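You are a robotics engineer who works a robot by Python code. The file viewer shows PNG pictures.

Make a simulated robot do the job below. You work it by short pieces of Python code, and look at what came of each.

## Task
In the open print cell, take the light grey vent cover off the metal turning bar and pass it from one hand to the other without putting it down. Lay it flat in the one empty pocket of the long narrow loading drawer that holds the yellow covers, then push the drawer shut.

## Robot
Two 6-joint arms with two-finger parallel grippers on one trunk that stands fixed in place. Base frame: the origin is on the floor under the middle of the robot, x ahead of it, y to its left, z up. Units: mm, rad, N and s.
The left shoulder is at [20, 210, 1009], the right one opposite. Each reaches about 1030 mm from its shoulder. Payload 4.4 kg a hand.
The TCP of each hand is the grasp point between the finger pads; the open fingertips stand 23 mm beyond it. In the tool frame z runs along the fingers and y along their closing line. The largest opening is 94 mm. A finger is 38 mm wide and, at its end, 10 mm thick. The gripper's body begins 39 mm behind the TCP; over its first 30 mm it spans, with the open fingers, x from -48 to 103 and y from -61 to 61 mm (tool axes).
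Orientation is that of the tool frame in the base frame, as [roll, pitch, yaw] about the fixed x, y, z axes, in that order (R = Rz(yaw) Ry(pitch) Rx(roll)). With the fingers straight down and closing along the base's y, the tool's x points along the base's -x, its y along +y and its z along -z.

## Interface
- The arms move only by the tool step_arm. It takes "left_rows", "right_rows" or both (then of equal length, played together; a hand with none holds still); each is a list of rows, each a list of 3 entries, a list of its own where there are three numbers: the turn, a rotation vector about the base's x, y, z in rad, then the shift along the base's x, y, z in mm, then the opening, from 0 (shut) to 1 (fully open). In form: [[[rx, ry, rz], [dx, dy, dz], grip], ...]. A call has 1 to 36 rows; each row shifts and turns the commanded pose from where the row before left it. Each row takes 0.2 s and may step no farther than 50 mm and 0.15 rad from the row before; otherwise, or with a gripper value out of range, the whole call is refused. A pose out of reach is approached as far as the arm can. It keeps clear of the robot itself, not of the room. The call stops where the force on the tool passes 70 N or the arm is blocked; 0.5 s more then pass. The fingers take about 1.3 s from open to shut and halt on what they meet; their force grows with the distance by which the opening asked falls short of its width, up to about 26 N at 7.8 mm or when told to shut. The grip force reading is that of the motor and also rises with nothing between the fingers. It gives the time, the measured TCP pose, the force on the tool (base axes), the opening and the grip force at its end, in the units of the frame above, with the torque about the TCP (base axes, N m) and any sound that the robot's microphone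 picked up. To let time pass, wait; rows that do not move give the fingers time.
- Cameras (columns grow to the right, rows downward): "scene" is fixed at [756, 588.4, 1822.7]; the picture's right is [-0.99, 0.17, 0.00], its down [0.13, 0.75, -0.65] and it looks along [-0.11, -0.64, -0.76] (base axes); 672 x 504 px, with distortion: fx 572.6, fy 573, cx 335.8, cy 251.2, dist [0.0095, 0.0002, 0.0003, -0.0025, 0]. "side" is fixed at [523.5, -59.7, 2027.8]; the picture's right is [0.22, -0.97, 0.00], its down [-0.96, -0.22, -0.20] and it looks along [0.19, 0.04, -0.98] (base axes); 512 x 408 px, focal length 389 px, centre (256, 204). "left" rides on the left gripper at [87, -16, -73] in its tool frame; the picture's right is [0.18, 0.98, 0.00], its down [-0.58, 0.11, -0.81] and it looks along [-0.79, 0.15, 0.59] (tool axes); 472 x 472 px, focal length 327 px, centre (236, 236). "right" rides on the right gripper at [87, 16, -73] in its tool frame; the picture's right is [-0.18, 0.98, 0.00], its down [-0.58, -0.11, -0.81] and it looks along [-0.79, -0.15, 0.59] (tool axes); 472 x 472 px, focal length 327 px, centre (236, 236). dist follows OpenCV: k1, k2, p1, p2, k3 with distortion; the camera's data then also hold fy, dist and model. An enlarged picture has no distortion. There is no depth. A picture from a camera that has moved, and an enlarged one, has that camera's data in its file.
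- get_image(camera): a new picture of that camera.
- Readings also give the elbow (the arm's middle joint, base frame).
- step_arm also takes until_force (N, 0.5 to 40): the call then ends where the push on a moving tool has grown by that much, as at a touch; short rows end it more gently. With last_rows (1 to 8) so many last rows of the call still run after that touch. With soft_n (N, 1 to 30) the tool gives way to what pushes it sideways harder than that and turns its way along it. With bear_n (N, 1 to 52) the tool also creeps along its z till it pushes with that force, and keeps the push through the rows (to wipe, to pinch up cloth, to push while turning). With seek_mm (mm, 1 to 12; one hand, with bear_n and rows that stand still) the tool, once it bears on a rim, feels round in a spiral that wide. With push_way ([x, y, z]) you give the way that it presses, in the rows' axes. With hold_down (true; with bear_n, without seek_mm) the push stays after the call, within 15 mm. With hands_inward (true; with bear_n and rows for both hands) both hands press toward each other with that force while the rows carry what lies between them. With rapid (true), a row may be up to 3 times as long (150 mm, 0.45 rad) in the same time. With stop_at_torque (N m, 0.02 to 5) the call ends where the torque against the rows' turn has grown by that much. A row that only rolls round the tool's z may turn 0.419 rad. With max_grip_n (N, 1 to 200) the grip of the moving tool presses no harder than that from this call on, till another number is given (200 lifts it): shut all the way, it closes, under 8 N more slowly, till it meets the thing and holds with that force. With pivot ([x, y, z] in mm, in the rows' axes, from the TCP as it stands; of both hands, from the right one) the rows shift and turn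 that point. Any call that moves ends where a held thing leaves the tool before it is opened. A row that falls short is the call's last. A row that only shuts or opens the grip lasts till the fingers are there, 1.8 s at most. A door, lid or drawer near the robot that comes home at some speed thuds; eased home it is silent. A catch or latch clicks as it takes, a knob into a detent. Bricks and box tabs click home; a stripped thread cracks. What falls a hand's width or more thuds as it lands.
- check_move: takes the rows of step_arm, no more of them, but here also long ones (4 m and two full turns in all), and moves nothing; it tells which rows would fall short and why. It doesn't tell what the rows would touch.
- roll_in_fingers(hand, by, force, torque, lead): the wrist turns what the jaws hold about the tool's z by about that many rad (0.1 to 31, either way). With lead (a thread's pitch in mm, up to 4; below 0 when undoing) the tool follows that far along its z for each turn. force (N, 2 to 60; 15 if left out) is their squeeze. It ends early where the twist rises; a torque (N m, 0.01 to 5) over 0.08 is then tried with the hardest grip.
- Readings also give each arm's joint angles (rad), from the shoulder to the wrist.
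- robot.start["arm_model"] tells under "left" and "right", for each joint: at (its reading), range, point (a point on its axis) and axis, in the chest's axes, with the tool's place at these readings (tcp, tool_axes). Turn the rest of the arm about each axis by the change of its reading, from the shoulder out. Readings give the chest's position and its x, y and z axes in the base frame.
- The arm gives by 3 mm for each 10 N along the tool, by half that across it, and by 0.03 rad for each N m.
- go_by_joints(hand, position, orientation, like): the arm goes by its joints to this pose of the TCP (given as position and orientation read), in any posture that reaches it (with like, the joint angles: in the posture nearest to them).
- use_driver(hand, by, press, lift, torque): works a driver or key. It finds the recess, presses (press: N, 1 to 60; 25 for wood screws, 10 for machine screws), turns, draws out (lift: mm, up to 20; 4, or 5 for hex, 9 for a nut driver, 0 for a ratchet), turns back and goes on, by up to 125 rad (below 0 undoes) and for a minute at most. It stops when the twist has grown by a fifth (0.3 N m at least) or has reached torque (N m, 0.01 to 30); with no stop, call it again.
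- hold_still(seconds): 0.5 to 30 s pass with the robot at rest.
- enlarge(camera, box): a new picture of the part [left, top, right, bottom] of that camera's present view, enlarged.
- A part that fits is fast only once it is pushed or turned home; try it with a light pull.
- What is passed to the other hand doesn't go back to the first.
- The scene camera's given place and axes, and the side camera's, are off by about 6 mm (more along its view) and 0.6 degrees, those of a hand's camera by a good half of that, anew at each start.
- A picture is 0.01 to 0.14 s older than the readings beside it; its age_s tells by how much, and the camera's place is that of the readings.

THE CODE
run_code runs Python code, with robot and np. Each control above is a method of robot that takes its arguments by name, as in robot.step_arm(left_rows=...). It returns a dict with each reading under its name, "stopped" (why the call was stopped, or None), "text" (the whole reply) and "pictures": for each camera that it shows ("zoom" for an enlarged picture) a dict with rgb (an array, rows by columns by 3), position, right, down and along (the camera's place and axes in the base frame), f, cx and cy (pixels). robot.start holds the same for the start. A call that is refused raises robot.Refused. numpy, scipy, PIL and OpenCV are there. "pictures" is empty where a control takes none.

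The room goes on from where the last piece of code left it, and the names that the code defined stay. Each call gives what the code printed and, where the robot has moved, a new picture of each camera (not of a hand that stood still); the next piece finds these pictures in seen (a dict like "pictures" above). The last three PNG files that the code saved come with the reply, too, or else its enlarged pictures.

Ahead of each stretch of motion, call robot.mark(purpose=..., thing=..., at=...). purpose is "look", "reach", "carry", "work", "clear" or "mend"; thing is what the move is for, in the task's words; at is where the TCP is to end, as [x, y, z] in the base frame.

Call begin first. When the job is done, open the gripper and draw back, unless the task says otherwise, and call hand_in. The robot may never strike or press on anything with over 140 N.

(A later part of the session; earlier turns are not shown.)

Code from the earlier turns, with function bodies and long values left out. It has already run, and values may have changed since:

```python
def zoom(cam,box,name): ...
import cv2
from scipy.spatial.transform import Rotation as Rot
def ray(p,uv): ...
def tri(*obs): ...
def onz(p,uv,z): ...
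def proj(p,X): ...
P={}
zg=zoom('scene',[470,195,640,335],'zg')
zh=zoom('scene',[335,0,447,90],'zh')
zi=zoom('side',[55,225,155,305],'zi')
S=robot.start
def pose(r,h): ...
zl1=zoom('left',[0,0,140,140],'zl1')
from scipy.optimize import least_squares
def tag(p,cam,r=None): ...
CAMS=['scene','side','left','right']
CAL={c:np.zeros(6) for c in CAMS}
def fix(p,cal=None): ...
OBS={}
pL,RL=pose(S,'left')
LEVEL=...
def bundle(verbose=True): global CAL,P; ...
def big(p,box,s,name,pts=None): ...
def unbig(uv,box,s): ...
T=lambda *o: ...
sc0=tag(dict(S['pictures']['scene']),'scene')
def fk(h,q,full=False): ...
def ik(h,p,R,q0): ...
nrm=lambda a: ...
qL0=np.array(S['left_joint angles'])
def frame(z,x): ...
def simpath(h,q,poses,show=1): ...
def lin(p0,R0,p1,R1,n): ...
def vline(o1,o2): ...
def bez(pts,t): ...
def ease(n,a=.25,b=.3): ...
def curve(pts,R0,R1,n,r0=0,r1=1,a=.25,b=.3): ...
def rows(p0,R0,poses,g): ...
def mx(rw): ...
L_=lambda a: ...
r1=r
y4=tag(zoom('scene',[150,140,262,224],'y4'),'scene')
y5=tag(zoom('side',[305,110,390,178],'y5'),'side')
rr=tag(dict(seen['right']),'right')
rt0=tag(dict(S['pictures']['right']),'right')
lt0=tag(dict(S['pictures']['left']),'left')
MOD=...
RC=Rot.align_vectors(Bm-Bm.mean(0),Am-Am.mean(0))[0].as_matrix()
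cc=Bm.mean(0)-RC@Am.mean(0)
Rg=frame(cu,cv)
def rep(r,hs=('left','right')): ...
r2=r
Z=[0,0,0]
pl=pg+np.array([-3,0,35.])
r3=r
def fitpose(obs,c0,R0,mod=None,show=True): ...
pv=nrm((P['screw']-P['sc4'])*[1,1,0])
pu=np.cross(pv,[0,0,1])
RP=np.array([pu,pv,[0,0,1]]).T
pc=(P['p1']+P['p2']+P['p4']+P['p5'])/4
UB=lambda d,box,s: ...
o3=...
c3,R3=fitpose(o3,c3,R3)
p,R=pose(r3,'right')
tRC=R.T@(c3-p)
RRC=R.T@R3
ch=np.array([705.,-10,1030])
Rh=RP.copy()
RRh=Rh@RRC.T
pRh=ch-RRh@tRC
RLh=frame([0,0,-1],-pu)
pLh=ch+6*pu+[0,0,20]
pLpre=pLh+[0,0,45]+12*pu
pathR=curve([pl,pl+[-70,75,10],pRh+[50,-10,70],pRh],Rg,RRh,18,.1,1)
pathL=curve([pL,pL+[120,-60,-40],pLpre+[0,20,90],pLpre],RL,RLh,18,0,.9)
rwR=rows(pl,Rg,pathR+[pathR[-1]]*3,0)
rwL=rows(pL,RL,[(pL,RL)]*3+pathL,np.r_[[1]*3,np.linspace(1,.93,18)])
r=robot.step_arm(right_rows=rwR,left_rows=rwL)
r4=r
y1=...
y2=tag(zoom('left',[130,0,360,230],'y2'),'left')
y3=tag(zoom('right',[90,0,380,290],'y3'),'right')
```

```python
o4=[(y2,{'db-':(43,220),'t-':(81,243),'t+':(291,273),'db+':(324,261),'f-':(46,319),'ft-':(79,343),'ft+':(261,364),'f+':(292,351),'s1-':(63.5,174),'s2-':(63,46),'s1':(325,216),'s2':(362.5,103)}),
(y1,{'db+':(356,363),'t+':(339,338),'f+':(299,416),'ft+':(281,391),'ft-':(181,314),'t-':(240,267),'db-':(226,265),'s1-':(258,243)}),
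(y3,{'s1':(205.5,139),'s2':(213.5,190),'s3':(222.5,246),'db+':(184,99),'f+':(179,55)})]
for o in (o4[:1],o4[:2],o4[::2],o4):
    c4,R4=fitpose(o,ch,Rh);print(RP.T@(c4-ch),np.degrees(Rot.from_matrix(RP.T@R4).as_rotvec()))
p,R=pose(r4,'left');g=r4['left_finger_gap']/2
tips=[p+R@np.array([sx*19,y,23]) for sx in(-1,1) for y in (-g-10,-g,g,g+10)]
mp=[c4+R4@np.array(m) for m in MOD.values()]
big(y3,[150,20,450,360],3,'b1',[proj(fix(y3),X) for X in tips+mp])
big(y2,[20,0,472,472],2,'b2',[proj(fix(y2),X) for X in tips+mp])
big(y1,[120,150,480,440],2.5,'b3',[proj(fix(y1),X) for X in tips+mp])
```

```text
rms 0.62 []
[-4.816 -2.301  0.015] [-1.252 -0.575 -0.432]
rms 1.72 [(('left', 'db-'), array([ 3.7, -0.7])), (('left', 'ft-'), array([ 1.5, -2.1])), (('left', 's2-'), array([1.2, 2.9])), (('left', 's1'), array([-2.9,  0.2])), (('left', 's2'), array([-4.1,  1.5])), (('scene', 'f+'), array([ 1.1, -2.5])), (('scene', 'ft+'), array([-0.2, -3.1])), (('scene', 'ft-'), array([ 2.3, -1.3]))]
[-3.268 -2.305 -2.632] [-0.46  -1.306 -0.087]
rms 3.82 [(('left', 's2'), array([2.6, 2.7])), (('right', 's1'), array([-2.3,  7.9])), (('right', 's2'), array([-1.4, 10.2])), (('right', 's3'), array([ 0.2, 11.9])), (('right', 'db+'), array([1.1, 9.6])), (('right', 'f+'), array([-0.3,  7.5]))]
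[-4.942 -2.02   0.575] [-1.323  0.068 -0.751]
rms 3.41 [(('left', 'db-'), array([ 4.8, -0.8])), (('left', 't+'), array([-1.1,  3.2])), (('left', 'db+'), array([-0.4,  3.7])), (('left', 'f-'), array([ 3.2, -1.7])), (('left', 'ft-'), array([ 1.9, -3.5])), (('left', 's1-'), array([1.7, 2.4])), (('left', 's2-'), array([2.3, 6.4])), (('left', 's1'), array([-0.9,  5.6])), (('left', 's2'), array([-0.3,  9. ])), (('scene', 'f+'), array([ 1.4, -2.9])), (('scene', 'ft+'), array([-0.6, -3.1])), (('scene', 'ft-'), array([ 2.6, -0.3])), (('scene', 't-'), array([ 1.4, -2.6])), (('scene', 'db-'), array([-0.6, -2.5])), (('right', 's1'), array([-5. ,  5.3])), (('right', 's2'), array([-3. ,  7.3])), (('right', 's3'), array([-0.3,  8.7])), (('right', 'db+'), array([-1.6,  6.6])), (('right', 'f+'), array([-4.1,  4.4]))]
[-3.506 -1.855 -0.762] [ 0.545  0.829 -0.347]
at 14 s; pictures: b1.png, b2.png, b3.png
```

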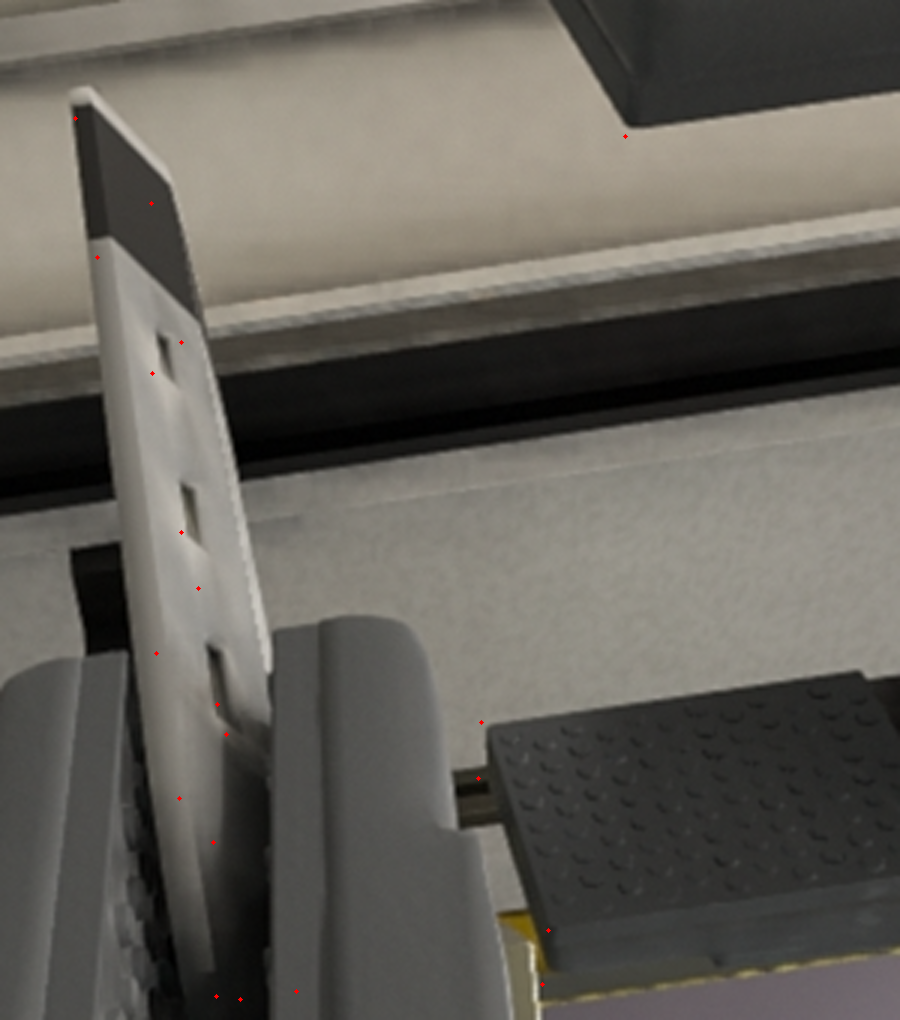

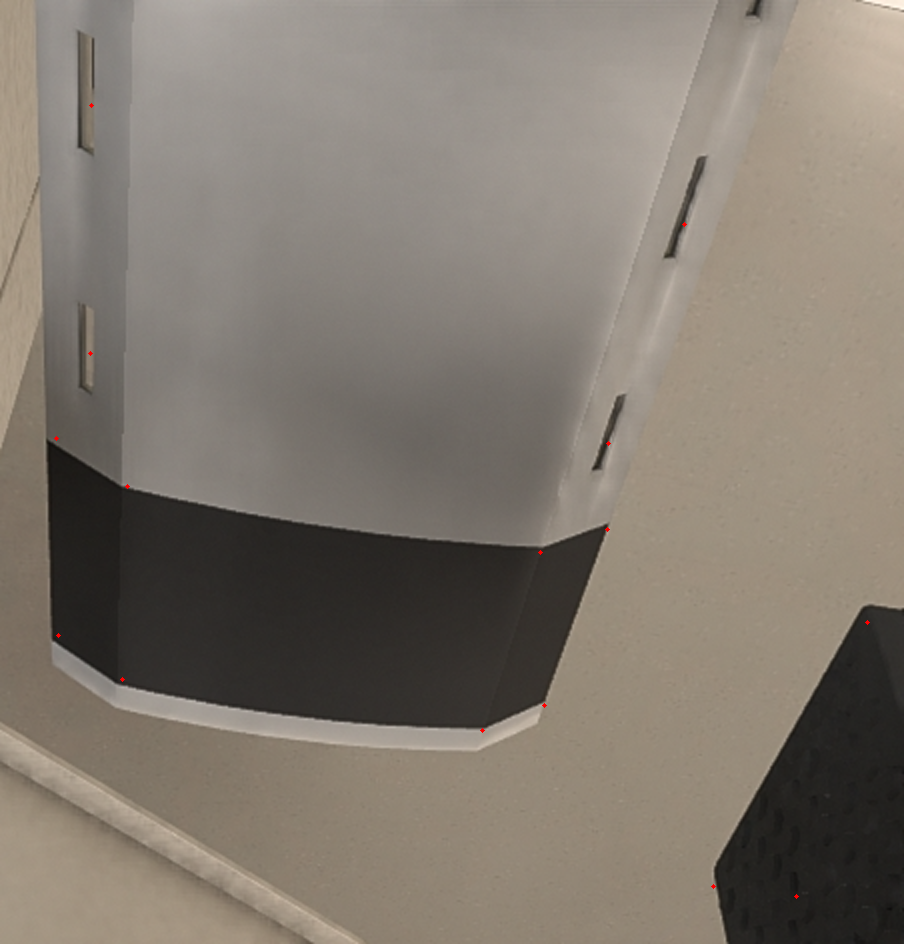

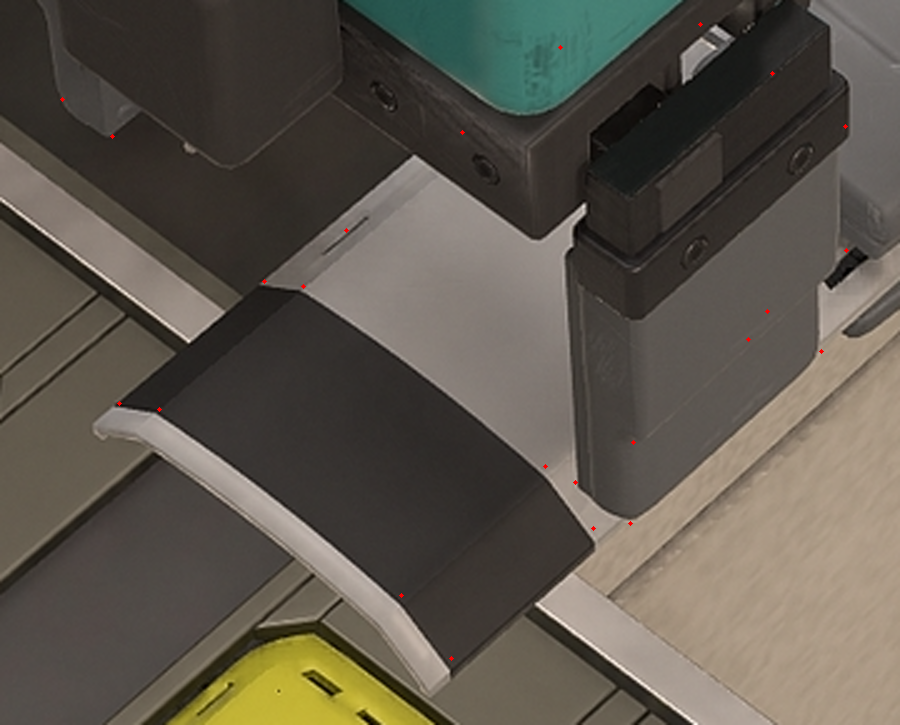

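```python
from scipy.sparse import lil_matrix
READ={'S':S,'r1':r1,'r2':r2,'r3':r3,'r4':r4}
def rid(p):
    if p['cam'] in('scene','side'): return None
    if 'rid' not in p:
        h=p['cam'];off=np.array([87,16 if h=='right' else -16,-73])
        p['rid']=min(READ,key=lambda k:np.linalg.norm(pose(READ[k],h)[0]+pose(READ[k],h)[1]@off-p['position']))
    return (p['rid'],p['cam'])
SH0=np.array([25,32.7,2,23.8,8.6,53.8,-57.5,26.3,12.1,-11.8,-32.7,28.3,5.1,-48,14.4,7.8,8.2,19,23,0])
SHs=np.array([1,1,.01,1,1,1,.01,1,1,1,1,1,1,1,1,1,1,.5,.7,.7])
def model(s):
    a,b,c,d,e,f,g,h,i,j,k,l,m,n,o,p,q=s[:17]
    return {'db+':(a,b,c),'db-':(a,-b,c),'t+':(a,d,e),'t-':(a,-d,e),'f+':(f,b,c),'f-':(f,-b,c),'ft+':(f,d,e),'ft-':(f,-d,e),'D':(g,h,c),'E':(g,-h,c),'s1':(i,l,m),'s2':(j,l,m),'s3':(k,l,m),'s1-':(i,-l,m),'s2-':(j,-l,m),'s3-':(k,-l,m),'e1':(n,o,p),'e2':(n,0,q),'e3':(n,-o,p)}
COV={'bar':[cc,RC,[(p,{k:uv}) for k in MOD if k in OBS for p,uv in OBS[k]]],'r3':[c3,R3,o3],'r4':[c4,R4,o4]}
FREE={k:v for k,v in OBS.items() if k not in MOD}
# fingertip obs: picture, uv, reading, hand, sx, sy, extra thickness, sigma
TIP=[(zg,(306,455),'S','left',0,1,9.5,4),(zh,(357,445),'S','right',0,1,9.5,4),(zi,(393.5,262),'S','left',0,-1,9.5,4),
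(y4,unbig((390,668),(130,70),3),'r1','right',1,1,0,1.5),(y4,unbig((127,462),(130,70),3),'r1','right',-1,1,0,1.5),(y5,unbig((108,279),(120,90),3),'r1','right',1,1,10,2),(y5,unbig((370,152),(120,90),3),'r1','right',-1,1,10,2),
(rr,(303,131),'r1','right',1,1,0,3),(rr,(149,153),'r1','right',1,-1,0,3),(rt0,(93,162),'S','right',1,-1,0,3),(rt0,(373,120),'S','right',1,1,0,3),
(y3,unbig((273,628),(150,20),3),'r4','right',1,1,0,3),(y3,unbig((126,651),(150,20),3),'r4','right',1,-1,0,3),
(y3,unbig((486,727),(150,20),3),'r4','left',-1,-1,0,1.5),(y3,unbig((555,934),(150,20),3),'r4','left',1,-1,0,1.5),(y3,unbig((630,130),(150,20),3),'r4','left',1,1,0,1.5),
(y2,unbig((866,603),(20,0),2),'r4','left',1,1,0,3),(y2,unbig((712,871),(20,0),2),'r4','left',-1,1,0,3),
(y1,unbig((579,484),(120,150),2.5),'r4','left',-1,1,0,1.5),(y1,unbig((632,524),(120,150),2.5),'r4','left',-1,1,10,2),
(lt0,(87,106),'S','left',1,-1,0,3),(lt0,(357,148),'S','left',1,1,0,3),(lt0,(320,212),'S','left',-1,1,0,3)]
DH={}
def rv(v): return cv2.Rodrigues(np.asarray(v,float))[0]
def prep(p):
    if 'M' not in p:
        U,_,Vt=np.linalg.svd(np.array([p['right'],p['down'],p['along']]).T);p['M']=U@Vt
    return p['M']
PO={}
def hp(key,dh=None):
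    if key not in PO: PO[key]=pose(READ[key[0]],key[1])
    p,R=PO[key];d=(DH if dh is None else dh).get(key,np.zeros(6));return p+d[:3],rv(d[3:])@R
def fix(p,cal=None,dh=None):
    c=(cal or CAL)[p['cam']];M=prep(p);o=np.array(p['position'])+M@c[:3];M2=M@rv(c[3:])
    k=rid(p);dh=DH if dh is None else dh
    if k and k in dh:
        p0=hp(k,{})[0];Q=rv(dh[k][3:]);o=p0+dh[k][:3]+Q@(o-p0);M2=Q@M2
    q=dict(p);q['position']=o;q['right'],q['down'],q['along']=M2.T;q['M2']=M2
    return q
def pj(q,X):
    c=q['M2'].T@(X-q['position']);return np.array([q['cx']+q['f']*c[0]/c[2],q['cy']+q['f']*c[1]/c[2]])
SH=SH0.copy()
def bundle2(thr=2.5):
    global CAL,P,DH,SH,MOD
    pics=[p for v in FREE.values() for p,_ in v]+[p for v in COV.values() for p,_ in v[2]]+[t[0] for t in TIP]
    hk=sorted({rid(p) for p in pics if rid(p)}|{(t[2],t[3]) for t in TIP});fk_=list(FREE);ck=list(COV)
    x0=np.concatenate([CAL[c] for c in CAMS]+[SH]+[DH.get(k,np.zeros(6)) for k in hk]+[np.zeros(6*len(ck))]+[P[k] if k in P else T(*FREE[k])[0] for k in fk_])
    def un(x):
        cal={c:x[6*i:6*i+6] for i,c in enumerate(CAMS)};i=24;sh=x[i:i+20];i+=20
        dh={k:x[i+6*j:i+6*j+6] for j,k in enumerate(hk)};i+=6*len(hk)
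        cp={k:(COV[k][0]+x[i+6*j:i+6*j+3],rv(x[i+6*j+3:i+6*j+6])@COV[k][1]) for j,k in enumerate(ck)};i+=6*len(ck)
        return cal,sh,dh,cp,dict(zip(fk_,x[i:].reshape(-1,3)))
    def res(x,show=False):
        cal,sh,dh,cp,X=un(x);mod=model(sh);cache={};r=[(sh-SH0)/SHs]
        def F(p):
            if id(p) not in cache: cache[id(p)]=fix(p,cal,dh)
            return cache[id(p)]
        def add(n,p,Y,uv,s=1.0):
            e=pj(F(p),Y)-uv;r.append(e/s)
            if show and np.linalg.norm(e)>thr: print(n,p['cam'],e.round(1))
        for c in CAMS: r.append(cal[c]/((1 if c in('scene','side') else .55)*np.array([4,4,7,.007,.007,.007])))
        for k in hk: r.append(dh[k]/np.array([.6,.6,.6,.003,.003,.003]))
        for k in fk_:
            for p,uv in FREE[k]: add(k,p,X[k],uv)
        for k in ck:
            for p,d in COV[k][2]:
                for n,uv in d.items(): add((k,n),p,cp[k][0]+cp[k][1]@np.array(mod[n]),uv)
        for p,uv,a,h,sx,sy,th,s in TIP:
            pp,RR_=hp((a,h),dh);add(('tip',a,h,sx,sy),p,pp+RR_@np.array([sx*sh[17],sy*(READ[a][h+'_finger_gap']/2+th+sh[19]),sh[18]]),uv,s)
        for L in LEVEL:
            zs=np.array([X[k][2] for k in L]);r.append((zs-zs.mean())/.3)
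        return np.concatenate(r)
    s=least_squares(res,x0,loss='soft_l1',f_scale=2,x_scale='jac',max_nfev=25)
    res(s.x,True);CAL,SH,DH,cp,X=un(s.x);P.update(X);MOD=model(SH)
    for k in ck: COV[k][0],COV[k][1]=cp[k]
    for c in CAMS: print(c,CAL[c][:3],np.degrees(CAL[c][3:]))
    for k in hk: print(k,DH[k][:3],np.degrees(DH[k][3:]))
    print('shape',SH.round(1))
bundle2()
c4,R4=COV['r4'][:2];print(RP.T@(c4-ch),np.degrees(Rot.from_matrix(RP.T@R4).as_rotvec()))
p,R=hp(('r4','left'));print('left tcp in cover',R4.T@(p-c4))
```

```text
p1 side [0.3 3. ]
('r4', 'db-') scene [-2.1 -1.5]
('tip', 'S', 'left', 0, 1) scene [-1.5 -2.2]
('tip', 'S', 'right', 0, 1) scene [2.7 3. ]
('tip', 'S', 'left', 0, -1) side [-3.3 -0.4]
('tip', 'r1', 'right', 1, 1) right [1.6 2.7]
('tip', 'r1', 'right', 1, -1) right [5.1 3. ]
('tip', 'S', 'right', 1, -1) right [ 2.8 -3.1]
('tip', 'S', 'right', 1, 1) right [-1.4 -2.7]
('tip', 'r4', 'right', 1, 1) right [-7.7 -1.3]
('tip', 'r4', 'right', 1, -1) right [-4.  -2.2]
('tip', 'S', 'left', 1, -1) left [-3.2 -2.4]
('tip', 'S', 'left', 1, 1) left [ 1.5 -2. ]
scene [-7.385 -3.089  6.492] [-0.236  0.088  0.049]
side [0.803 3.892 0.977] [-0.081 -0.149  0.363]
left [5.713 2.955 0.674] [ 0.116 -0.052  0.327]
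right [-0.196 -4.431  3.444] [ 0.125  0.23  -0.201]
('S', 'left') [0.476 0.363 0.006] [ 0.012 -0.009  0.012]
('S', 'right') [ 0.254 -0.044  0.183] [-0.024 -0.007  0.014]
('r1', 'right') [ 0.003 -0.001  0.6  ] [-0.103 -0.144 -0.127]
('r2', 'left') [-0.91  -0.336 -0.07 ] [-0.092  0.131 -0.131]
('r3', 'right') [ 0.001  0.176 -0.669] [-0.05   0.041  0.01 ]
('r4', 'left') [ 0.132  0.075 -0.068] [ 0.063  0.049 -0.046]
('r4', 'right') [-0.139 -0.096  0.013] [ 0.037 -0.001  0.181]
shape [ 25.5  32.8   2.   23.9   9.   54.4 -57.5  26.3  12.4 -11.6 -32.4  28.2   5.5 -48.   14.5   7.9   8.3  18.8  22.7   0.4]
[-2.646 -0.875 -0.076] [-0.627 -0.166 -0.315]
left tcp in cover [22.049  0.196 64.75 ]
at 14 s; pictures: none, as the robot has not moved
```

```python
p,R=hp(('r4','left'))
pLh=c4+R4@np.array([5,0,19.7]);RLh2=frame(-R4[:,2],-R4[:,0])
path=curve([p,pLh+[0,0,18],pLh],R,RLh2,7,a=.3,b=.5)
robot.mark(purpose='reach',thing='light grey vent cover',at=L_(pLh))
r=robot.step_arm(left_rows=rows(p,R,path,[.9,.86,.83,.83,.83,.83,.83]))
rep(r);READ['r5']=r
p,R=pose(r,'left');print('left tcp in cover',R4.T@(p-c4),np.degrees(Rot.from_matrix(R@RLh2.T).as_rotvec()))
def zh_(cam,box,name,key):
    z=tag(zoom(cam,box,name),cam);z['rid']=key;return z
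y1=zh_('scene',[241,224,381,329],'y1','r5')
y2=zh_('left',[60,0,400,340],'y2','r5')
y3=zh_('right',[90,0,380,290],'y3','r5')
```

```text
t 16.0 stopped None []
left [708.6, -10.3, 1049.6] [-3.126, 0.0, -2.468] F [1.0, -0.2, -0.3] T [0.03, -0.01, -0.02] gap 78.1 0.0 q [-0.478, 0.88, 0.0, 1.232, -0.328, 1.197, 1.295]
right [651.5, -35.8, 1031.8] [1.443, 0.098, 2.234] F [0.0, 0.6, 0.0] T [0.0, 0.02, -0.01] gap 8.7 13.3 q [-0.016, 0.738, 0.0, 1.969, 2.402, 1.143, -1.653]
left tcp in cover [ 5.329 -1.801 19.642] [-0.313 -0.035  0.096]
y1 (506, 672, 3) {'position': array([ 756. ,  588.4, 1822.7]), 'right': array([-0.986,  0.165,  0.   ]), 'down': array([ 0.126,  0.753, -0.645]), 'along': array([-0.106, -0.636, -0.764]), 'f': 2750.3, 'cx': 454.6, 'cy': 131.3, 'age_s': 0.111}
y2 (472, 472, 3) {'position': array([ 648.9,  -78. , 1122.6]), 'right': array([-0.757,  0.653, -0.015]), 'down': array([0.378, 0.457, 0.805]), 'along': array([ 0.533,  0.604, -0.593]), 'f': 453.4, 'cx': 244.3, 'cy': 327.6, 'age_s': 0.044}
y3 (472, 472, 3) {'position': array([ 540.4,  -13.5, 1031.8]), 'right': array([-0.046, -0.145,  0.988]), 'down': array([-0.251, -0.956, -0.152]), 'along': array([ 0.967, -0.255,  0.008]), 'f': 531.6, 'cx': 237.6, 'cy': 384.1, 'age_s': 0.014}
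at 16 s; pictures: scene, left, side, y1.png, y2.png, y3.png
```

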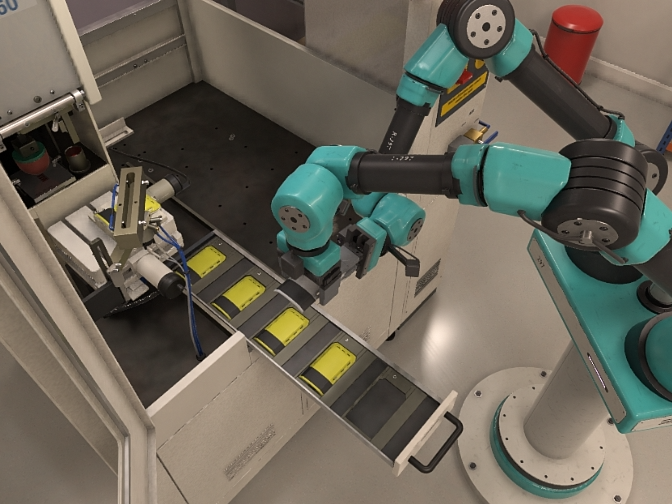

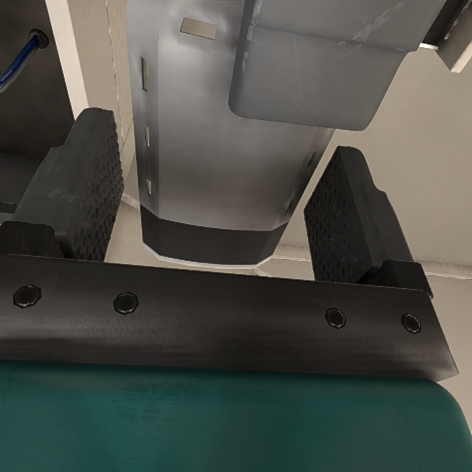

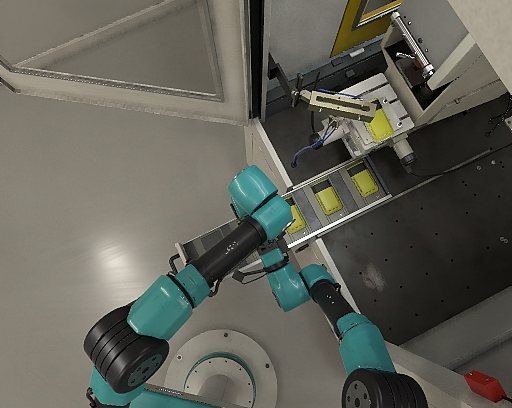

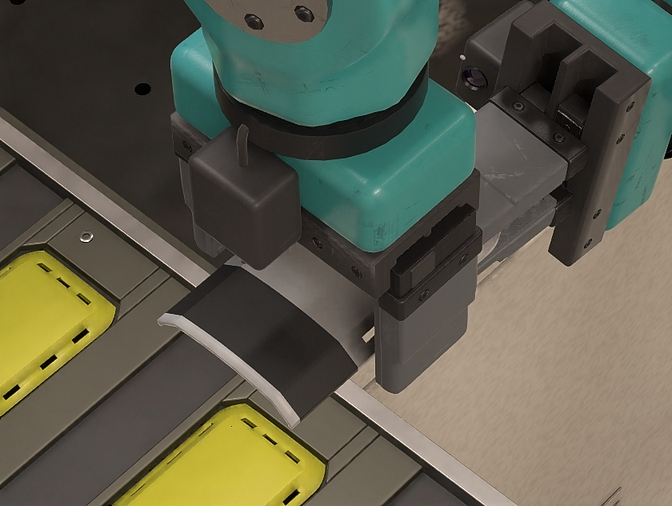

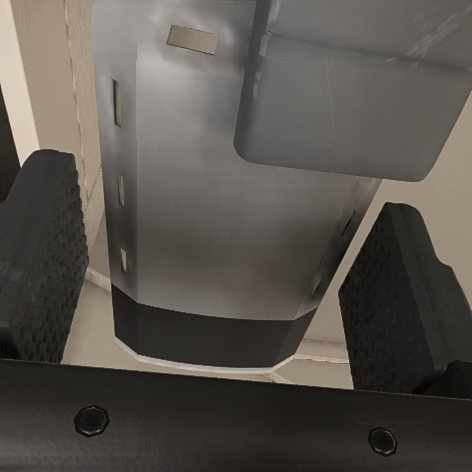

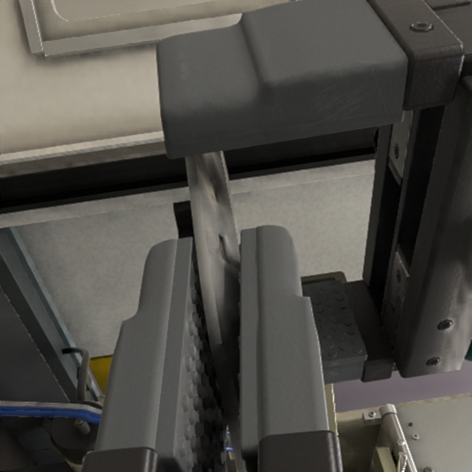

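```python
o5=[(y2,{'e3':(192,39.5),'s3-':(117.5,103),'s2-':(121.5,191),'s1-':(124,260),'db-':(111,282),'t-':(138,304),'f-':(115,336),'ft-':(139,354),'ft+':(272,367),'f+':(295,354),'t+':(291,320),'db+':(317,307),'s2':(348,223)})]
COV['r4'][2]=o4+o5
TIP+=[(y3,(167,159.5),'r5','left',1,1,0,1.5),(y2,(386,202),'r5','left',1,1,0,2),(y2,(338,291),'r5','left',-1,1,0,2),(y2,(74,153),'r5','left',1,-1,0,2),(y2,(89,258),'r5','left',-1,-1,0,3)]
lt0['rid']='S';zl1['rid']='S'
bundle2()
c4,R4=COV['r4'][:2];print(RP.T@(c4-ch),np.degrees(Rot.from_matrix(RP.T@R4).as_rotvec()))
p,R=hp(('r5','left'));print('left tcp in cover',R4.T@(p-c4),np.degrees(Rot.from_matrix(R4.T@R@frame([0,0,-1],[-1,0,0]).T).as_rotvec()))
big(y3,[130,100,280,280],5,'b1',[proj(fix(y3),c4+R4@np.array([u,32.8,w])) for u in(-40,-30,-20,-10,0) for w in (0,2)]+[proj(fix(y3),p+R@[18.8,39.4,22.7])])
```

```text
p1 side [0.4 3.1]
('r4', 'db-') scene [-2.3 -1.6]
('tip', 'S', 'left', 0, 1) scene [-0.8 -3. ]
('tip', 'S', 'right', 0, 1) scene [2.9 2.8]
('tip', 'S', 'left', 0, -1) side [-3.   1.6]
('tip', 'r1', 'right', 1, 1) right [1.7 2.4]
('tip', 'r1', 'right', 1, -1) right [5.  2.8]
('tip', 'S', 'right', 1, -1) right [ 2.6 -3.3]
('tip', 'S', 'right', 1, 1) right [-1.2 -3. ]
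('tip', 'r4', 'right', 1, 1) right [-7.6 -1.7]
('tip', 'r4', 'right', 1, -1) right [-4.2 -2.6]
('tip', 'S', 'left', 1, -1) left [-5.1 -7.2]
('tip', 'S', 'left', 1, 1) left [ 1.8 -5.7]
('tip', 'r5', 'left', 1, 1) left [-2.7 -0.5]
('tip', 'r5', 'left', -1, 1) left [-2.8  1.8]
('tip', 'r5', 'left', -1, -1) left [-0.8  5. ]
scene [-6.684 -3.42   6.18 ] [-0.265  0.029  0.074]
side [0.794 4.884 0.626] [-0.01  -0.145  0.352]
left [5.388 3.123 0.422] [ 0.124 -0.04   0.324]
right [-0.207 -4.413  3.676] [ 0.126  0.24  -0.194]
('S', 'left') [-0.144  0.084 -0.109] [-0.086  0.147 -0.132]
('S', 'right') [ 0.304 -0.062  0.178] [-0.039 -0.037  0.006]
('r1', 'right') [ 0.227 -0.028  0.628] [-0.096 -0.145 -0.11 ]
('r3', 'right') [-0.024  0.155 -0.608] [-0.036  0.029  0.018]
('r4', 'left') [ 0.265  0.095 -0.328] [ 0.082  0.068 -0.046]
('r4', 'right') [-0.164 -0.114 -0.303] [0.006 0.003 0.194]
('r5', 'left') [-0.59   0.334  0.182] [ 0.027  0.009 -0.025]
('r5', 'right') [ 0.067 -0.323  0.374] [ 0.02  -0.009 -0.012]
shape [ 25.5  32.8   2.   23.9   8.9  54.4 -57.5  26.3  12.4 -11.6 -32.5  28.2   5.4 -48.   14.5   7.9   8.3  18.8  22.8   0.4]
[-2.414 -1.188 -0.346] [-0.666 -0.159 -0.327]
left tcp in cover [ 4.841 -0.879 20.106] [-0.2    0.15   0.086]
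at 16 s; pictures: b1.png
```

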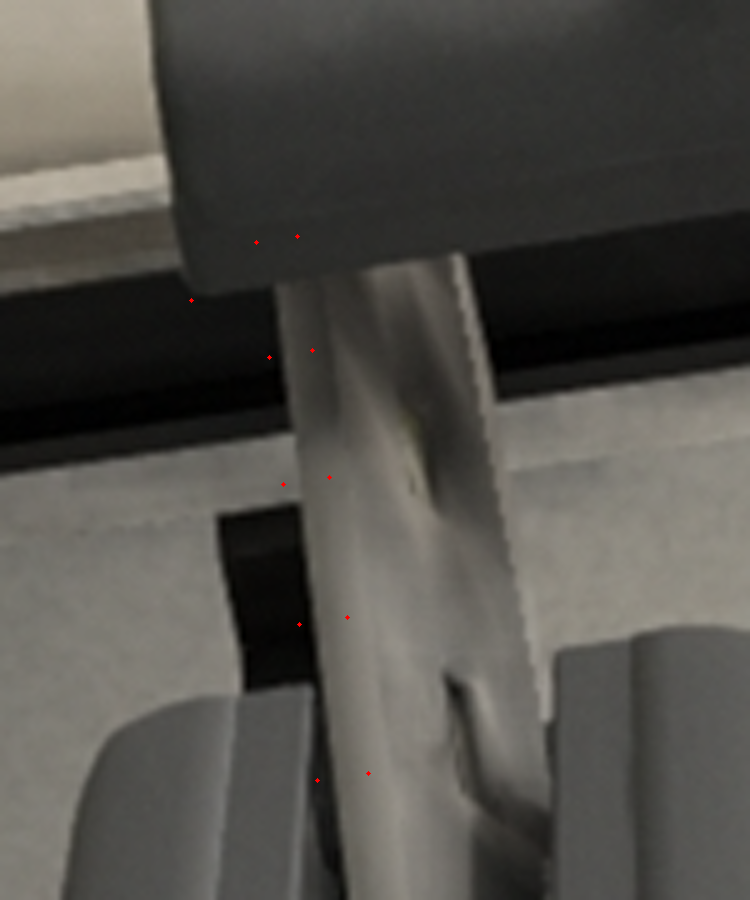

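```python
r=robot.step_arm(left_rows=[[Z,L_(0.8*pv),.79],[Z,Z,0]],max_grip_n=15)
rep(r);READ['r6']=r
y2=zh_('left',[60,0,400,340],'y2','r6')
y3=zh_('right',[90,0,380,290],'y3','r6')
```

```text
t 17.5 stopped None []
left [706.5, -9.3, 1048.9] [-3.125, 0.001, -2.466] F [1.7, -0.5, -0.3] T [-0.04, 0.02, 0.0] gap 65.1 15.3 q [-0.476, 0.878, 0.0, 1.239, -0.328, 1.192, 1.299]
right [649.8, -36.1, 1033.4] [1.441, 0.102, 2.236] F [-1.6, 0.9, 0.1] T [-0.03, -0.02, 0.06] gap 8.7 13.1 q [-0.016, 0.738, 0.0, 1.969, 2.398, 1.145, -1.653]
y2 (472, 472, 3) {'position': array([ 647.5,  -76.7, 1122.9]), 'right': array([-0.758,  0.652, -0.017]), 'down': array([0.376, 0.459, 0.805]), 'along': array([ 0.532,  0.604, -0.593]), 'f': 453.4, 'cx': 244.3, 'cy': 327.6, 'age_s': 0.049}
y3 (472, 472, 3) {'position': array([ 538.4,  -12.8, 1030.9]), 'right': array([-0.047, -0.144,  0.988]), 'down': array([-0.247, -0.957, -0.151]), 'along': array([ 0.968, -0.252,  0.009]), 'f': 531.6, 'cx': 237.6, 'cy': 384.1, 'age_s': 0.019}
at 18 s; pictures: scene, left, side, y2.png, y3.png
```

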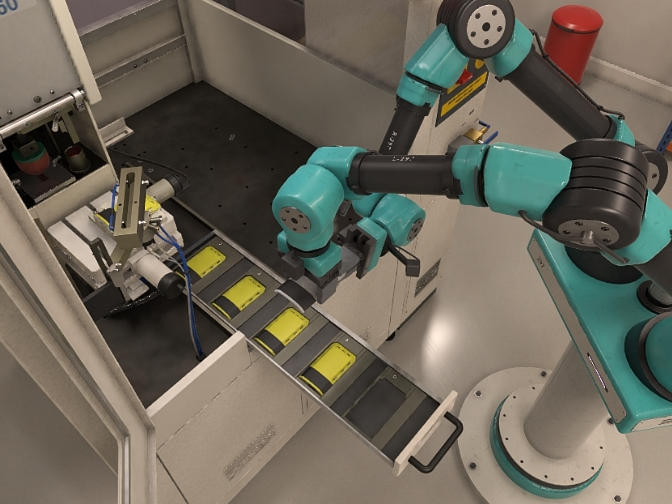

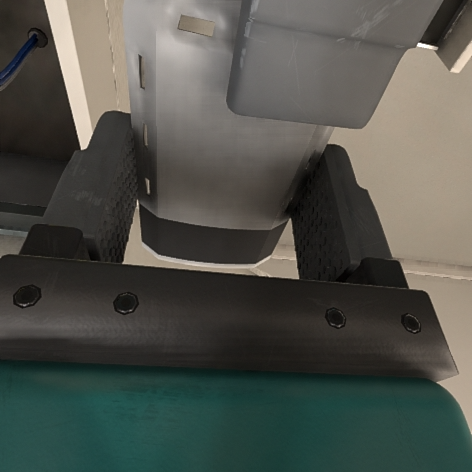

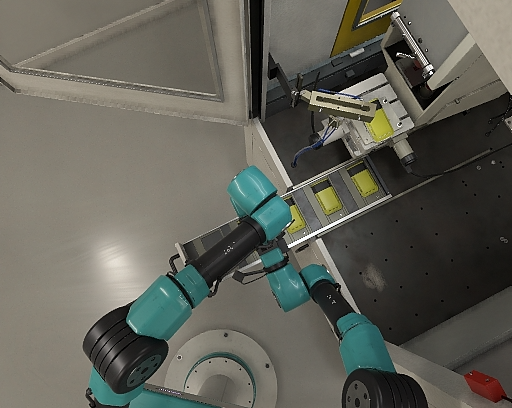

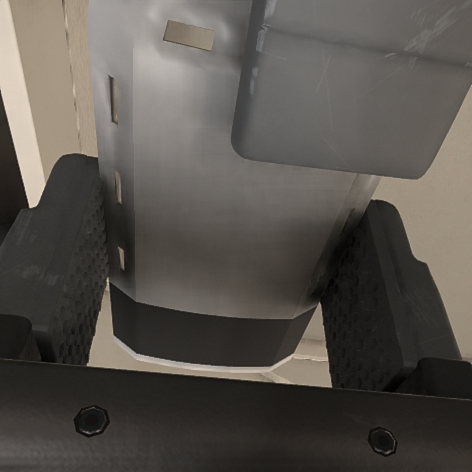

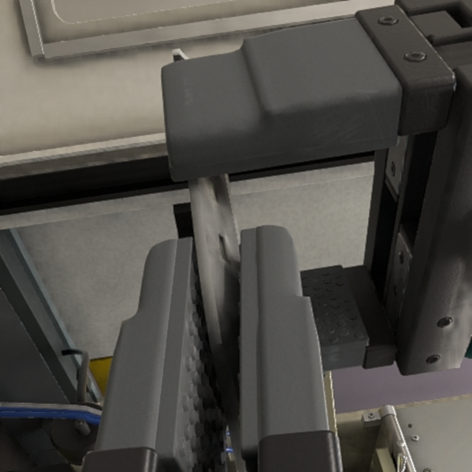

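```python
def spheres(h,q):
    p,R,pts,ax=fk(h,q,True);s=[]
    a5=ax[4]/np.linalg.norm(ax[4]);w0=pts[4]+a5*((pts[5]-pts[4])@a5)
    for a,b,rad in ((pts[1],pts[3],50),(pts[3],pts[4],55),(pts[4],w0,42),(w0,pts[5],50),(pts[5],p-60*R[:,2],55),(p-60*R[:,2],p+10*R[:,2],30)):
        s+=[(*(a+(b-a)*t),rad) for t in np.linspace(0,1,8)]
    s.append((*(p+R@[87,16 if h=='right' else -16,-73]),25));s.append((*pts[3],70))
    return np.array(s)
def dist(qL,qR):
    a=spheres('left',qL);b=spheres('right',qR)
    return (np.linalg.norm(a[:,None,:3]-b[None,:,:3],axis=2)-a[:,None,3]-b[None,:,3]).min()
qL=np.array(r['left_joint angles']);qR=np.array(r['right_joint angles'])
qs=[]
for X in (pc+[0,0,120],pc+[0,0,22],pc+170*pv+[0,0,25],pc-50*pv+[0,0,25],pc-235*pv+[0,0,25]):
    q,e=ik('left',X,RLh,qs[-1] if qs else qL);qs.append(q);print(X,q,e)
for X,yaw,pit in (([610,-170,1080],-20,15),([620,-200,1100],-25,25),([640,-220,1090],-25,30),([600,-200,1150],-25,35)):
    Rk=Rot.from_euler('z',yaw,degrees=True).as_matrix()@rv(pv*np.radians(pit))@RRh
    q=simpath('right',qR,lin(pRh,RRh,np.array(X,float),Rk,4),9)
    print([round(dist(a,q)) for a in qs])
```

```text
[593.6    92.303 836.494] [-0.287  0.837  0.     1.953 -0.671  0.557  1.575] 3.73073824737652e-05
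[593.6    92.303 738.494] [-0.204  0.997  0.     1.967 -0.963  0.421  1.814] 2.8450000871258944e-05
[487.051 224.77  741.494] [ 0.125  0.809  0.     2.354 -1.753  0.353  2.31 ] 7.510675033168186e-05
[624.938  53.343 741.494] [-0.271  1.057  0.     1.812 -0.769  0.495  1.671] 7.455836476445792e-05
[740.888 -90.812 741.494] [-0.42   1.381  0.     1.051 -0.411  0.9    1.386] 3.6440557087280566e-05
0 [ 642.  -70. 1044.] [ 0.02  0.66  0.    2.04  2.46  1.08 -1.67] dq 0.08 e 0.0 elb [ 339. -333. 1331.] wr [ 495. -168. 1033.]
3 [ 610. -170. 1080.] [ 0.11  0.42  0.    2.2   2.65  0.85 -1.76] dq 0.08 e 0.0 elb [ 246. -374. 1387.] wr [ 444. -227. 1103.]
[106, 161, 300, 122, 21]
0 [ 644.  -77. 1049.] [ 0.02  0.63  0.    2.04  2.47  1.02 -1.66] dq 0.13 e 0.0 elb [ 329. -336. 1339.] wr [ 495. -173. 1046.]
3 [ 620. -200. 1100.] [ 0.1   0.33  0.    2.14  2.74  0.56 -1.77] dq 0.16 e 0.0 elb [ 211. -375. 1405.] wr [ 456. -241. 1154.]
[138, 194, 319, 153, 47]
0 [ 649.  -82. 1047.] [ 0.02  0.63  0.    2.02  2.46  0.98 -1.64] dq 0.16 e 0.0 elb [ 329. -338. 1338.] wr [ 500. -178. 1047.]
3 [ 640. -220. 1090.] [ 0.13  0.35  0.    2.04  2.65  0.41 -1.68] dq 0.20 e 0.0 elb [ 219. -379. 1399.] wr [ 481. -259. 1158.]
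[153, 213, 319, 170, 63]
0 [ 639.  -77. 1062.] [ 0.    0.59  0.    2.05  2.47  0.94 -1.63] dq 0.20 e 0.0 elb [ 314. -336. 1353.] wr [ 491. -173. 1066.]
3 [ 600. -200. 1150.] [ 0.04  0.21  0.    2.07  2.75  0.19 -1.72] dq 0.26 e 0.0 elb [ 155. -369. 1430.] wr [ 448. -238. 1232.]
[171, 211, 319, 170, 84]
at 18 s; pictures: none, as the robot has not moved
```

```python
pk=np.array([620.,-212,1112]);Rk=Rot.from_euler('z',-22,degrees=True).as_matrix()@rv(pv*np.radians(22))@RRh
pathR=curve([pRh,pRh-75*RRh[:,2],[595,-175,1015],pk],RRh,Rk,14,.3,1,a=.35,b=.3)
pLc,RLc=pose(r,'left');cam=pLc+RLc@[87,-16,-73]
def boxd(X,p,R,lo,hi):
    x=R.T@(X-p);return np.linalg.norm(np.maximum(0,np.maximum(np.array(lo)-x,x-np.array(hi))))
dm=[min(boxd(cam,p,R,[-48,-55,-110],[35,55,-39]),boxd(cam,p,R,[-20,-35,-39],[20,35,23]),np.linalg.norm(p+R@[87,16,-73]-cam)-20) for p,R in [(pRh,RRh)]+pathR]
print(np.round(dm))
simpath('right',qR,pathR,2)
rwR=[[Z,Z,.36]]+rows(pRh,RRh,pathR,.36)
t=robot.check_move(right_rows=rwR)['text'];print(t,mx(rwR))
if min(dm)>28 and 'every row' in t:
    robot.mark(purpose='clear',thing='light grey vent cover',at=L_(pk))
    r=robot.step_arm(right_rows=rwR);rep(r);READ['r7']=r
    y1=zh_('scene',[241,224,381,329],'y1','r7')
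    y2=zh_('left',[60,0,400,340],'y2','r7')
```

```text
[ 41.  43.  47.  56.  56.  57.  65.  71.  75.  81.  88.  96. 102. 106. 107.]
0 [ 651.  -38. 1032.] [-0.01  0.74  0.    1.97  2.39  1.15 -1.65] dq 0.01 e 0.0 elb [ 365. -315. 1309.] wr [ 514. -148. 1009.]
2 [ 637.  -51. 1030.] [ 0.01  0.72  0.    2.01  2.37  1.17 -1.66] dq 0.03 e 0.0 elb [ 359. -325. 1312.] wr [ 500. -162. 1007.]
4 [ 616.  -85. 1027.] [ 0.08  0.68  0.    2.07  2.31  1.2  -1.65] dq 0.04 e 0.0 elb [ 346. -349. 1317.] wr [ 480. -195. 1004.]
6 [ 605. -131. 1033.] [ 0.14  0.59  0.    2.14  2.35  1.1  -1.65] dq 0.07 e 0.0 elb [ 310. -374. 1339.] wr [ 457. -228. 1028.]
8 [ 606. -174. 1056.] [ 0.17  0.47  0.    2.16  2.41  0.92 -1.62] dq 0.10 e 0.0 elb [ 265. -385. 1369.] wr [ 448. -253. 1071.]
10 [ 614. -201. 1089.] [ 0.15  0.37  0.    2.13  2.48  0.7  -1.6 ] dq 0.10 e 0.0 elb [ 224. -384. 1394.] wr [ 451. -262. 1123.]
12 [ 619. -211. 1109.] [ 0.13  0.32  0.    2.1   2.54  0.58 -1.61] dq 0.05 e 0.0 elb [ 205. -381. 1405.] wr [ 456. -262. 1153.]
13 [ 620. -212. 1112.] [ 0.13  0.32  0.    2.1   2.55  0.57 -1.62] dq 0.02 e 0.0 elb [ 203. -381. 1406.] wr [ 456. -262. 1157.]
every row is in reach (np.float64(0.08178522812749467), np.float64(24.175214834810543))
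t 21.3 stopped None []
left [706.3, -9.1, 1048.8] [-3.125, 0.001, -2.466] F [0.6, 0.1, 0.2] T [-0.05, 0.01, 0.01] gap 65.1 15.2 q [-0.476, 0.876, 0.0, 1.239, -0.328, 1.194, 1.297]
right [619.0, -212.2, 1111.9] [1.828, 0.099, 1.892] F [0.1, 1.0, -0.4] T [-0.02, -0.02, 0.01] gap 33.1 0.0 q [0.131, 0.314, 0.0, 2.098, 2.552, 0.562, -1.623]
y1 (506, 672, 3) {'position': array([ 756. ,  588.4, 1822.7]), 'right': array([-0.986,  0.165,  0.   ]), 'down': array([ 0.126,  0.753, -0.645]), 'along': array([-0.106, -0.636, -0.764]), 'f': 2750.3, 'cx': 454.6, 'cy': 131.3, 'age_s': 0.095}
y2 (472, 472, 3) {'position': array([ 647.3,  -76.5, 1122.8]), 'right': array([-0.758,  0.652, -0.017]), 'down': array([0.377, 0.458, 0.805]), 'along': array([ 0.533,  0.604, -0.593]), 'f': 453.4, 'cx': 244.3, 'cy': 327.6, 'age_s': 0.029}
at 21 s; pictures: scene, right, side, y1.png, y2.png
```

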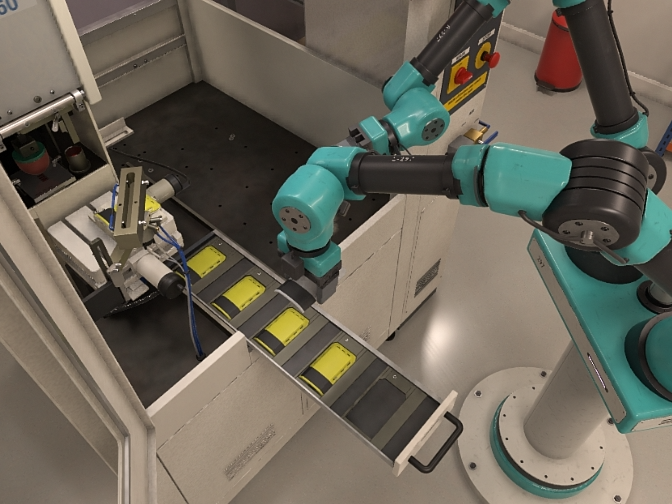

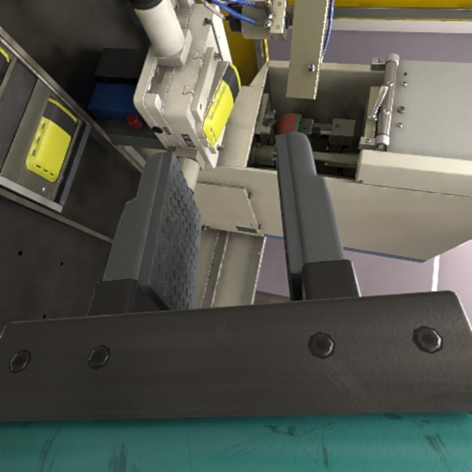

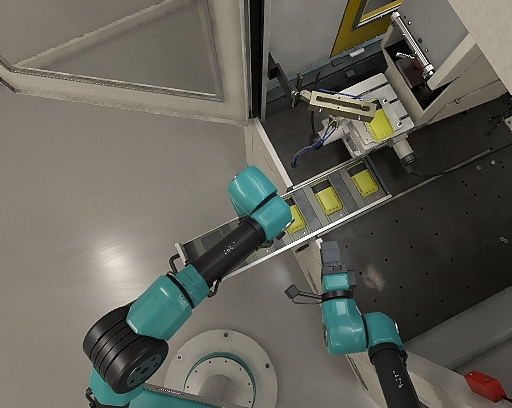

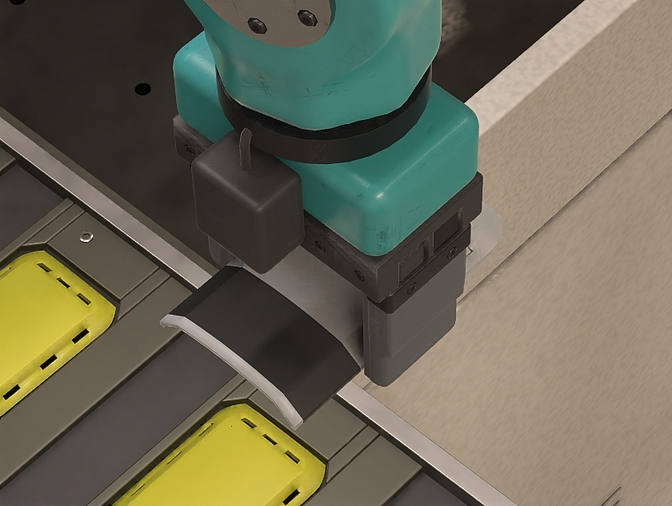

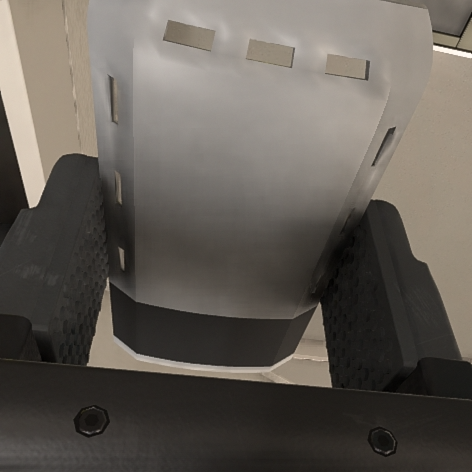

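```python
dl={'e3':(189,35.5),'e2':(270,53),'e1':(347.5,67),'s3-':(114,99),'s2-':(118.5,188),'s1-':(121.5,258.5),'db-':(109,280),'t-':(135.5,302),'f-':(113,335),'ft-':(137,353),'ft+':(270,366),'f+':(293,353),'t+':(289,319),'db+':(315,305.5),'s3':(384.5,147),'D':(427,9)}
c7,R7=fitpose([(y2,dl)],c4,R4)
p,R=pose(r,'left');tLC=R.T@(c7-p);RLC=R.T@R7
print('in hand',tLC,np.degrees(Rot.from_matrix(frame([0,0,-1],[-1,0,0])@RLC).as_rotvec()))
def pocket():
    global pv,pu,RP,pc
    pv=nrm((P['screw']-P['sc4'])*[1,1,0]);pu=np.cross(pv,[0,0,1]);RP=np.array([pu,pv,[0,0,1]]).T
    pc=(P['p1']+P['p2']+P['p4']+P['p5'])/4;print('pocket',pc,np.degrees(np.arctan2(pu[1],pu[0])))
pocket()
RLp=RP@RLC.T;pLp=pc+[0,0,16]-RLp@tLC
path=curve([p,p+[-60,55,-60],pLp+[0,0,110],pLp],R,RLp,18,0,.8,a=.25,b=.45)
rwL=rows(p,R,path,0);print(mx(rwL),pLp)
t=robot.check_move(left_rows=rwL)['text'];print(t)
if abs(tLC[2]-20)<2.5 and abs(tLC[1])<1.5 and 'every row' in t:
    robot.mark(purpose='carry',thing='light grey vent cover to the empty pocket of the loading drawer',at=L_(pLp))
    r=robot.step_arm(left_rows=rwL);rep(r);READ['r8']=r
    y1=zh_('scene',[325,360,437,444],'y1','r8')
    y2=zh_('left',[60,0,400,340],'y2','r8')
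    y3=zh_('side',[180,215,265,283],'y3','r8')
```

```text
rms 1.06 [(('left', 's3'), array([-3.8,  1.2]))]
in hand [ 4.649  0.03  19.111] [ 0.232 -0.025 -0.206]
pocket [593.911  92.583 716.246] 38.77122467118688
(np.float64(0.001435192609790459), np.float64(29.335675602210163)) [597.502  95.549 751.355]
every row is in reach
t 25.2 stopped None []
left [597.2, 94.8, 751.0] [-3.137, 0.002, -2.458] F [0.3, -0.2, 0.2] T [0.02, 0.02, 0.02] gap 65.1 15.0 q [-0.209, 0.976, 0.0, 1.963, -0.92, 0.433, 1.777]
right [619.1, -212.1, 1112.0] [1.826, 0.1, 1.892] F [0.2, 0.3, 0.5] T [0.02, -0.02, -0.03] gap 33.1 0.0 q [0.131, 0.314, 0.0, 2.1, 2.553, 0.564, -1.625]
y1 (506, 672, 3) {'position': array([ 756. ,  588.4, 1822.7]), 'right': array([-0.986,  0.165,  0.   ]), 'down': array([ 0.126,  0.753, -0.645]), 'along': array([-0.106, -0.636, -0.764]), 'f': 3433.4, 'cx': 64.5, 'cy': -650.3, 'age_s': 0.075}
y2 (472, 472, 3) {'position': array([539.4,  27.4, 824.4]), 'right': array([-0.764,  0.645, -0.007]), 'down': array([0.377, 0.455, 0.807]), 'along': array([ 0.523,  0.614, -0.591]), 'f': 453.4, 'cx': 244.3, 'cy': 327.6, 'age_s': 0.042}
y3 (408, 512, 3) {'position': array([ 523.5,  -59.7, 2027.8]), 'right': array([ 0.223, -0.975,  0.   ]), 'down': array([-0.955, -0.219, -0.199]), 'along': array([ 0.194,  0.044, -0.98 ]), 'f': 2332.1, 'cx': 457.0, 'cy': -66.0, 'age_s': 0.069}
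at 25 s; pictures: scene, left, side, y1.png, y2.png, y3.png
```

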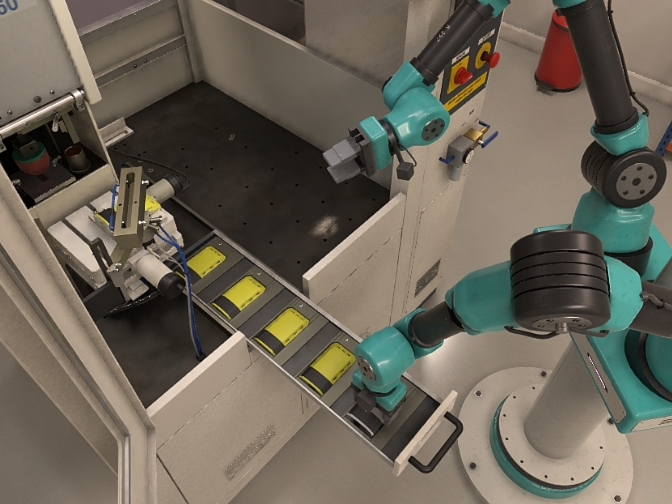

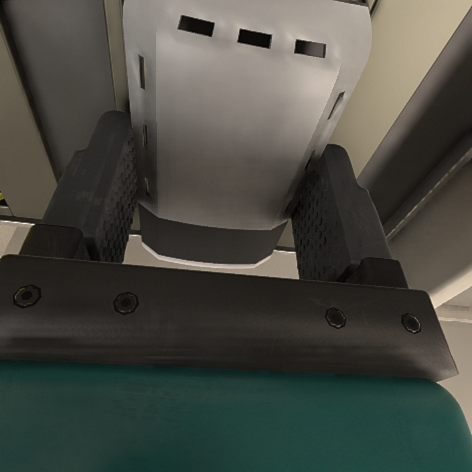

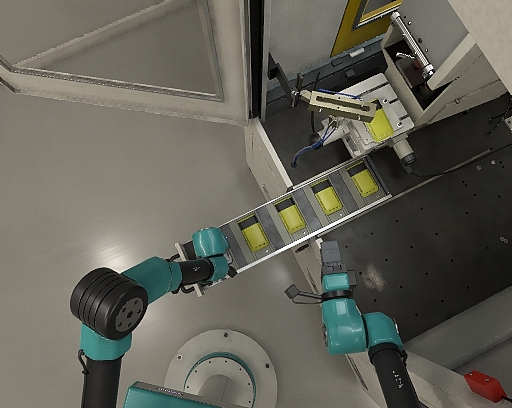

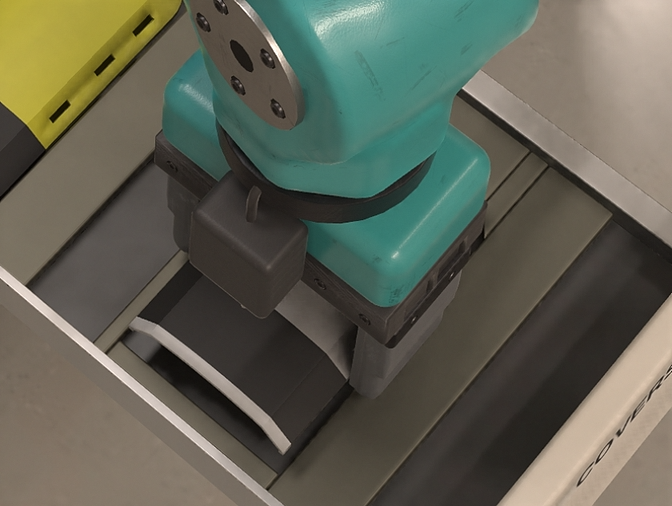

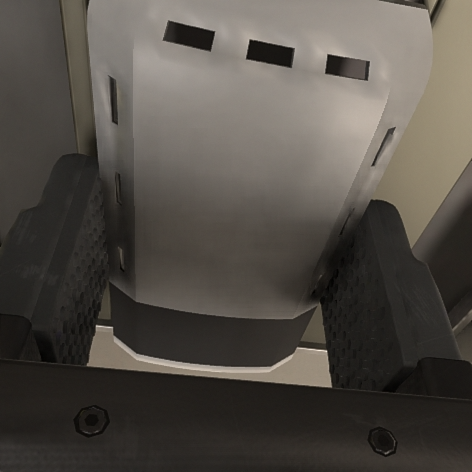

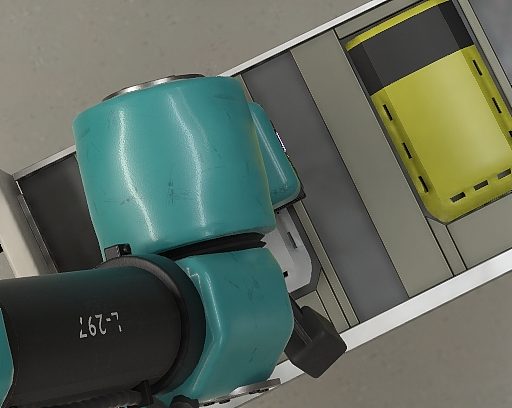

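```python
p,R=pose(r,'left');c8=p+R@tLC;R8=R@RLC
print(RP.T@(c8-pc),np.degrees(Rot.from_matrix(RP.T@R8).as_rotvec()))
ll=tag(dict(seen['left']),'left');ll['rid']='r8'
def ppts():
    pl_=[pc+RP@[u,v,0] for v in (-34.7,-40.6,34.8,62,-72.3) for u in np.arange(-50,70,10)]+[P[k] for k in ('p1','p2','p3','p4','p5','p6')]
    return pl_
mp=[c8+R8@np.array(m) for m in MOD.values()]
big(y1,[90,260,400,500],3.2,'b1',[proj(fix(y1),X) for X in ppts()+mp])
big(y3,[240,180,360,320],7,'b2',[proj(fix(y3),X) for X in ppts()+mp])
big(ll,[0,0,472,290],2.2,'b3',[proj(fix(ll),X) for X in ppts()+mp])
```

```text
[-0.658 -0.421 15.634] [-0.03 -0.14  0.19]
at 25 s; pictures: b1.png, b2.png, b3.png
```

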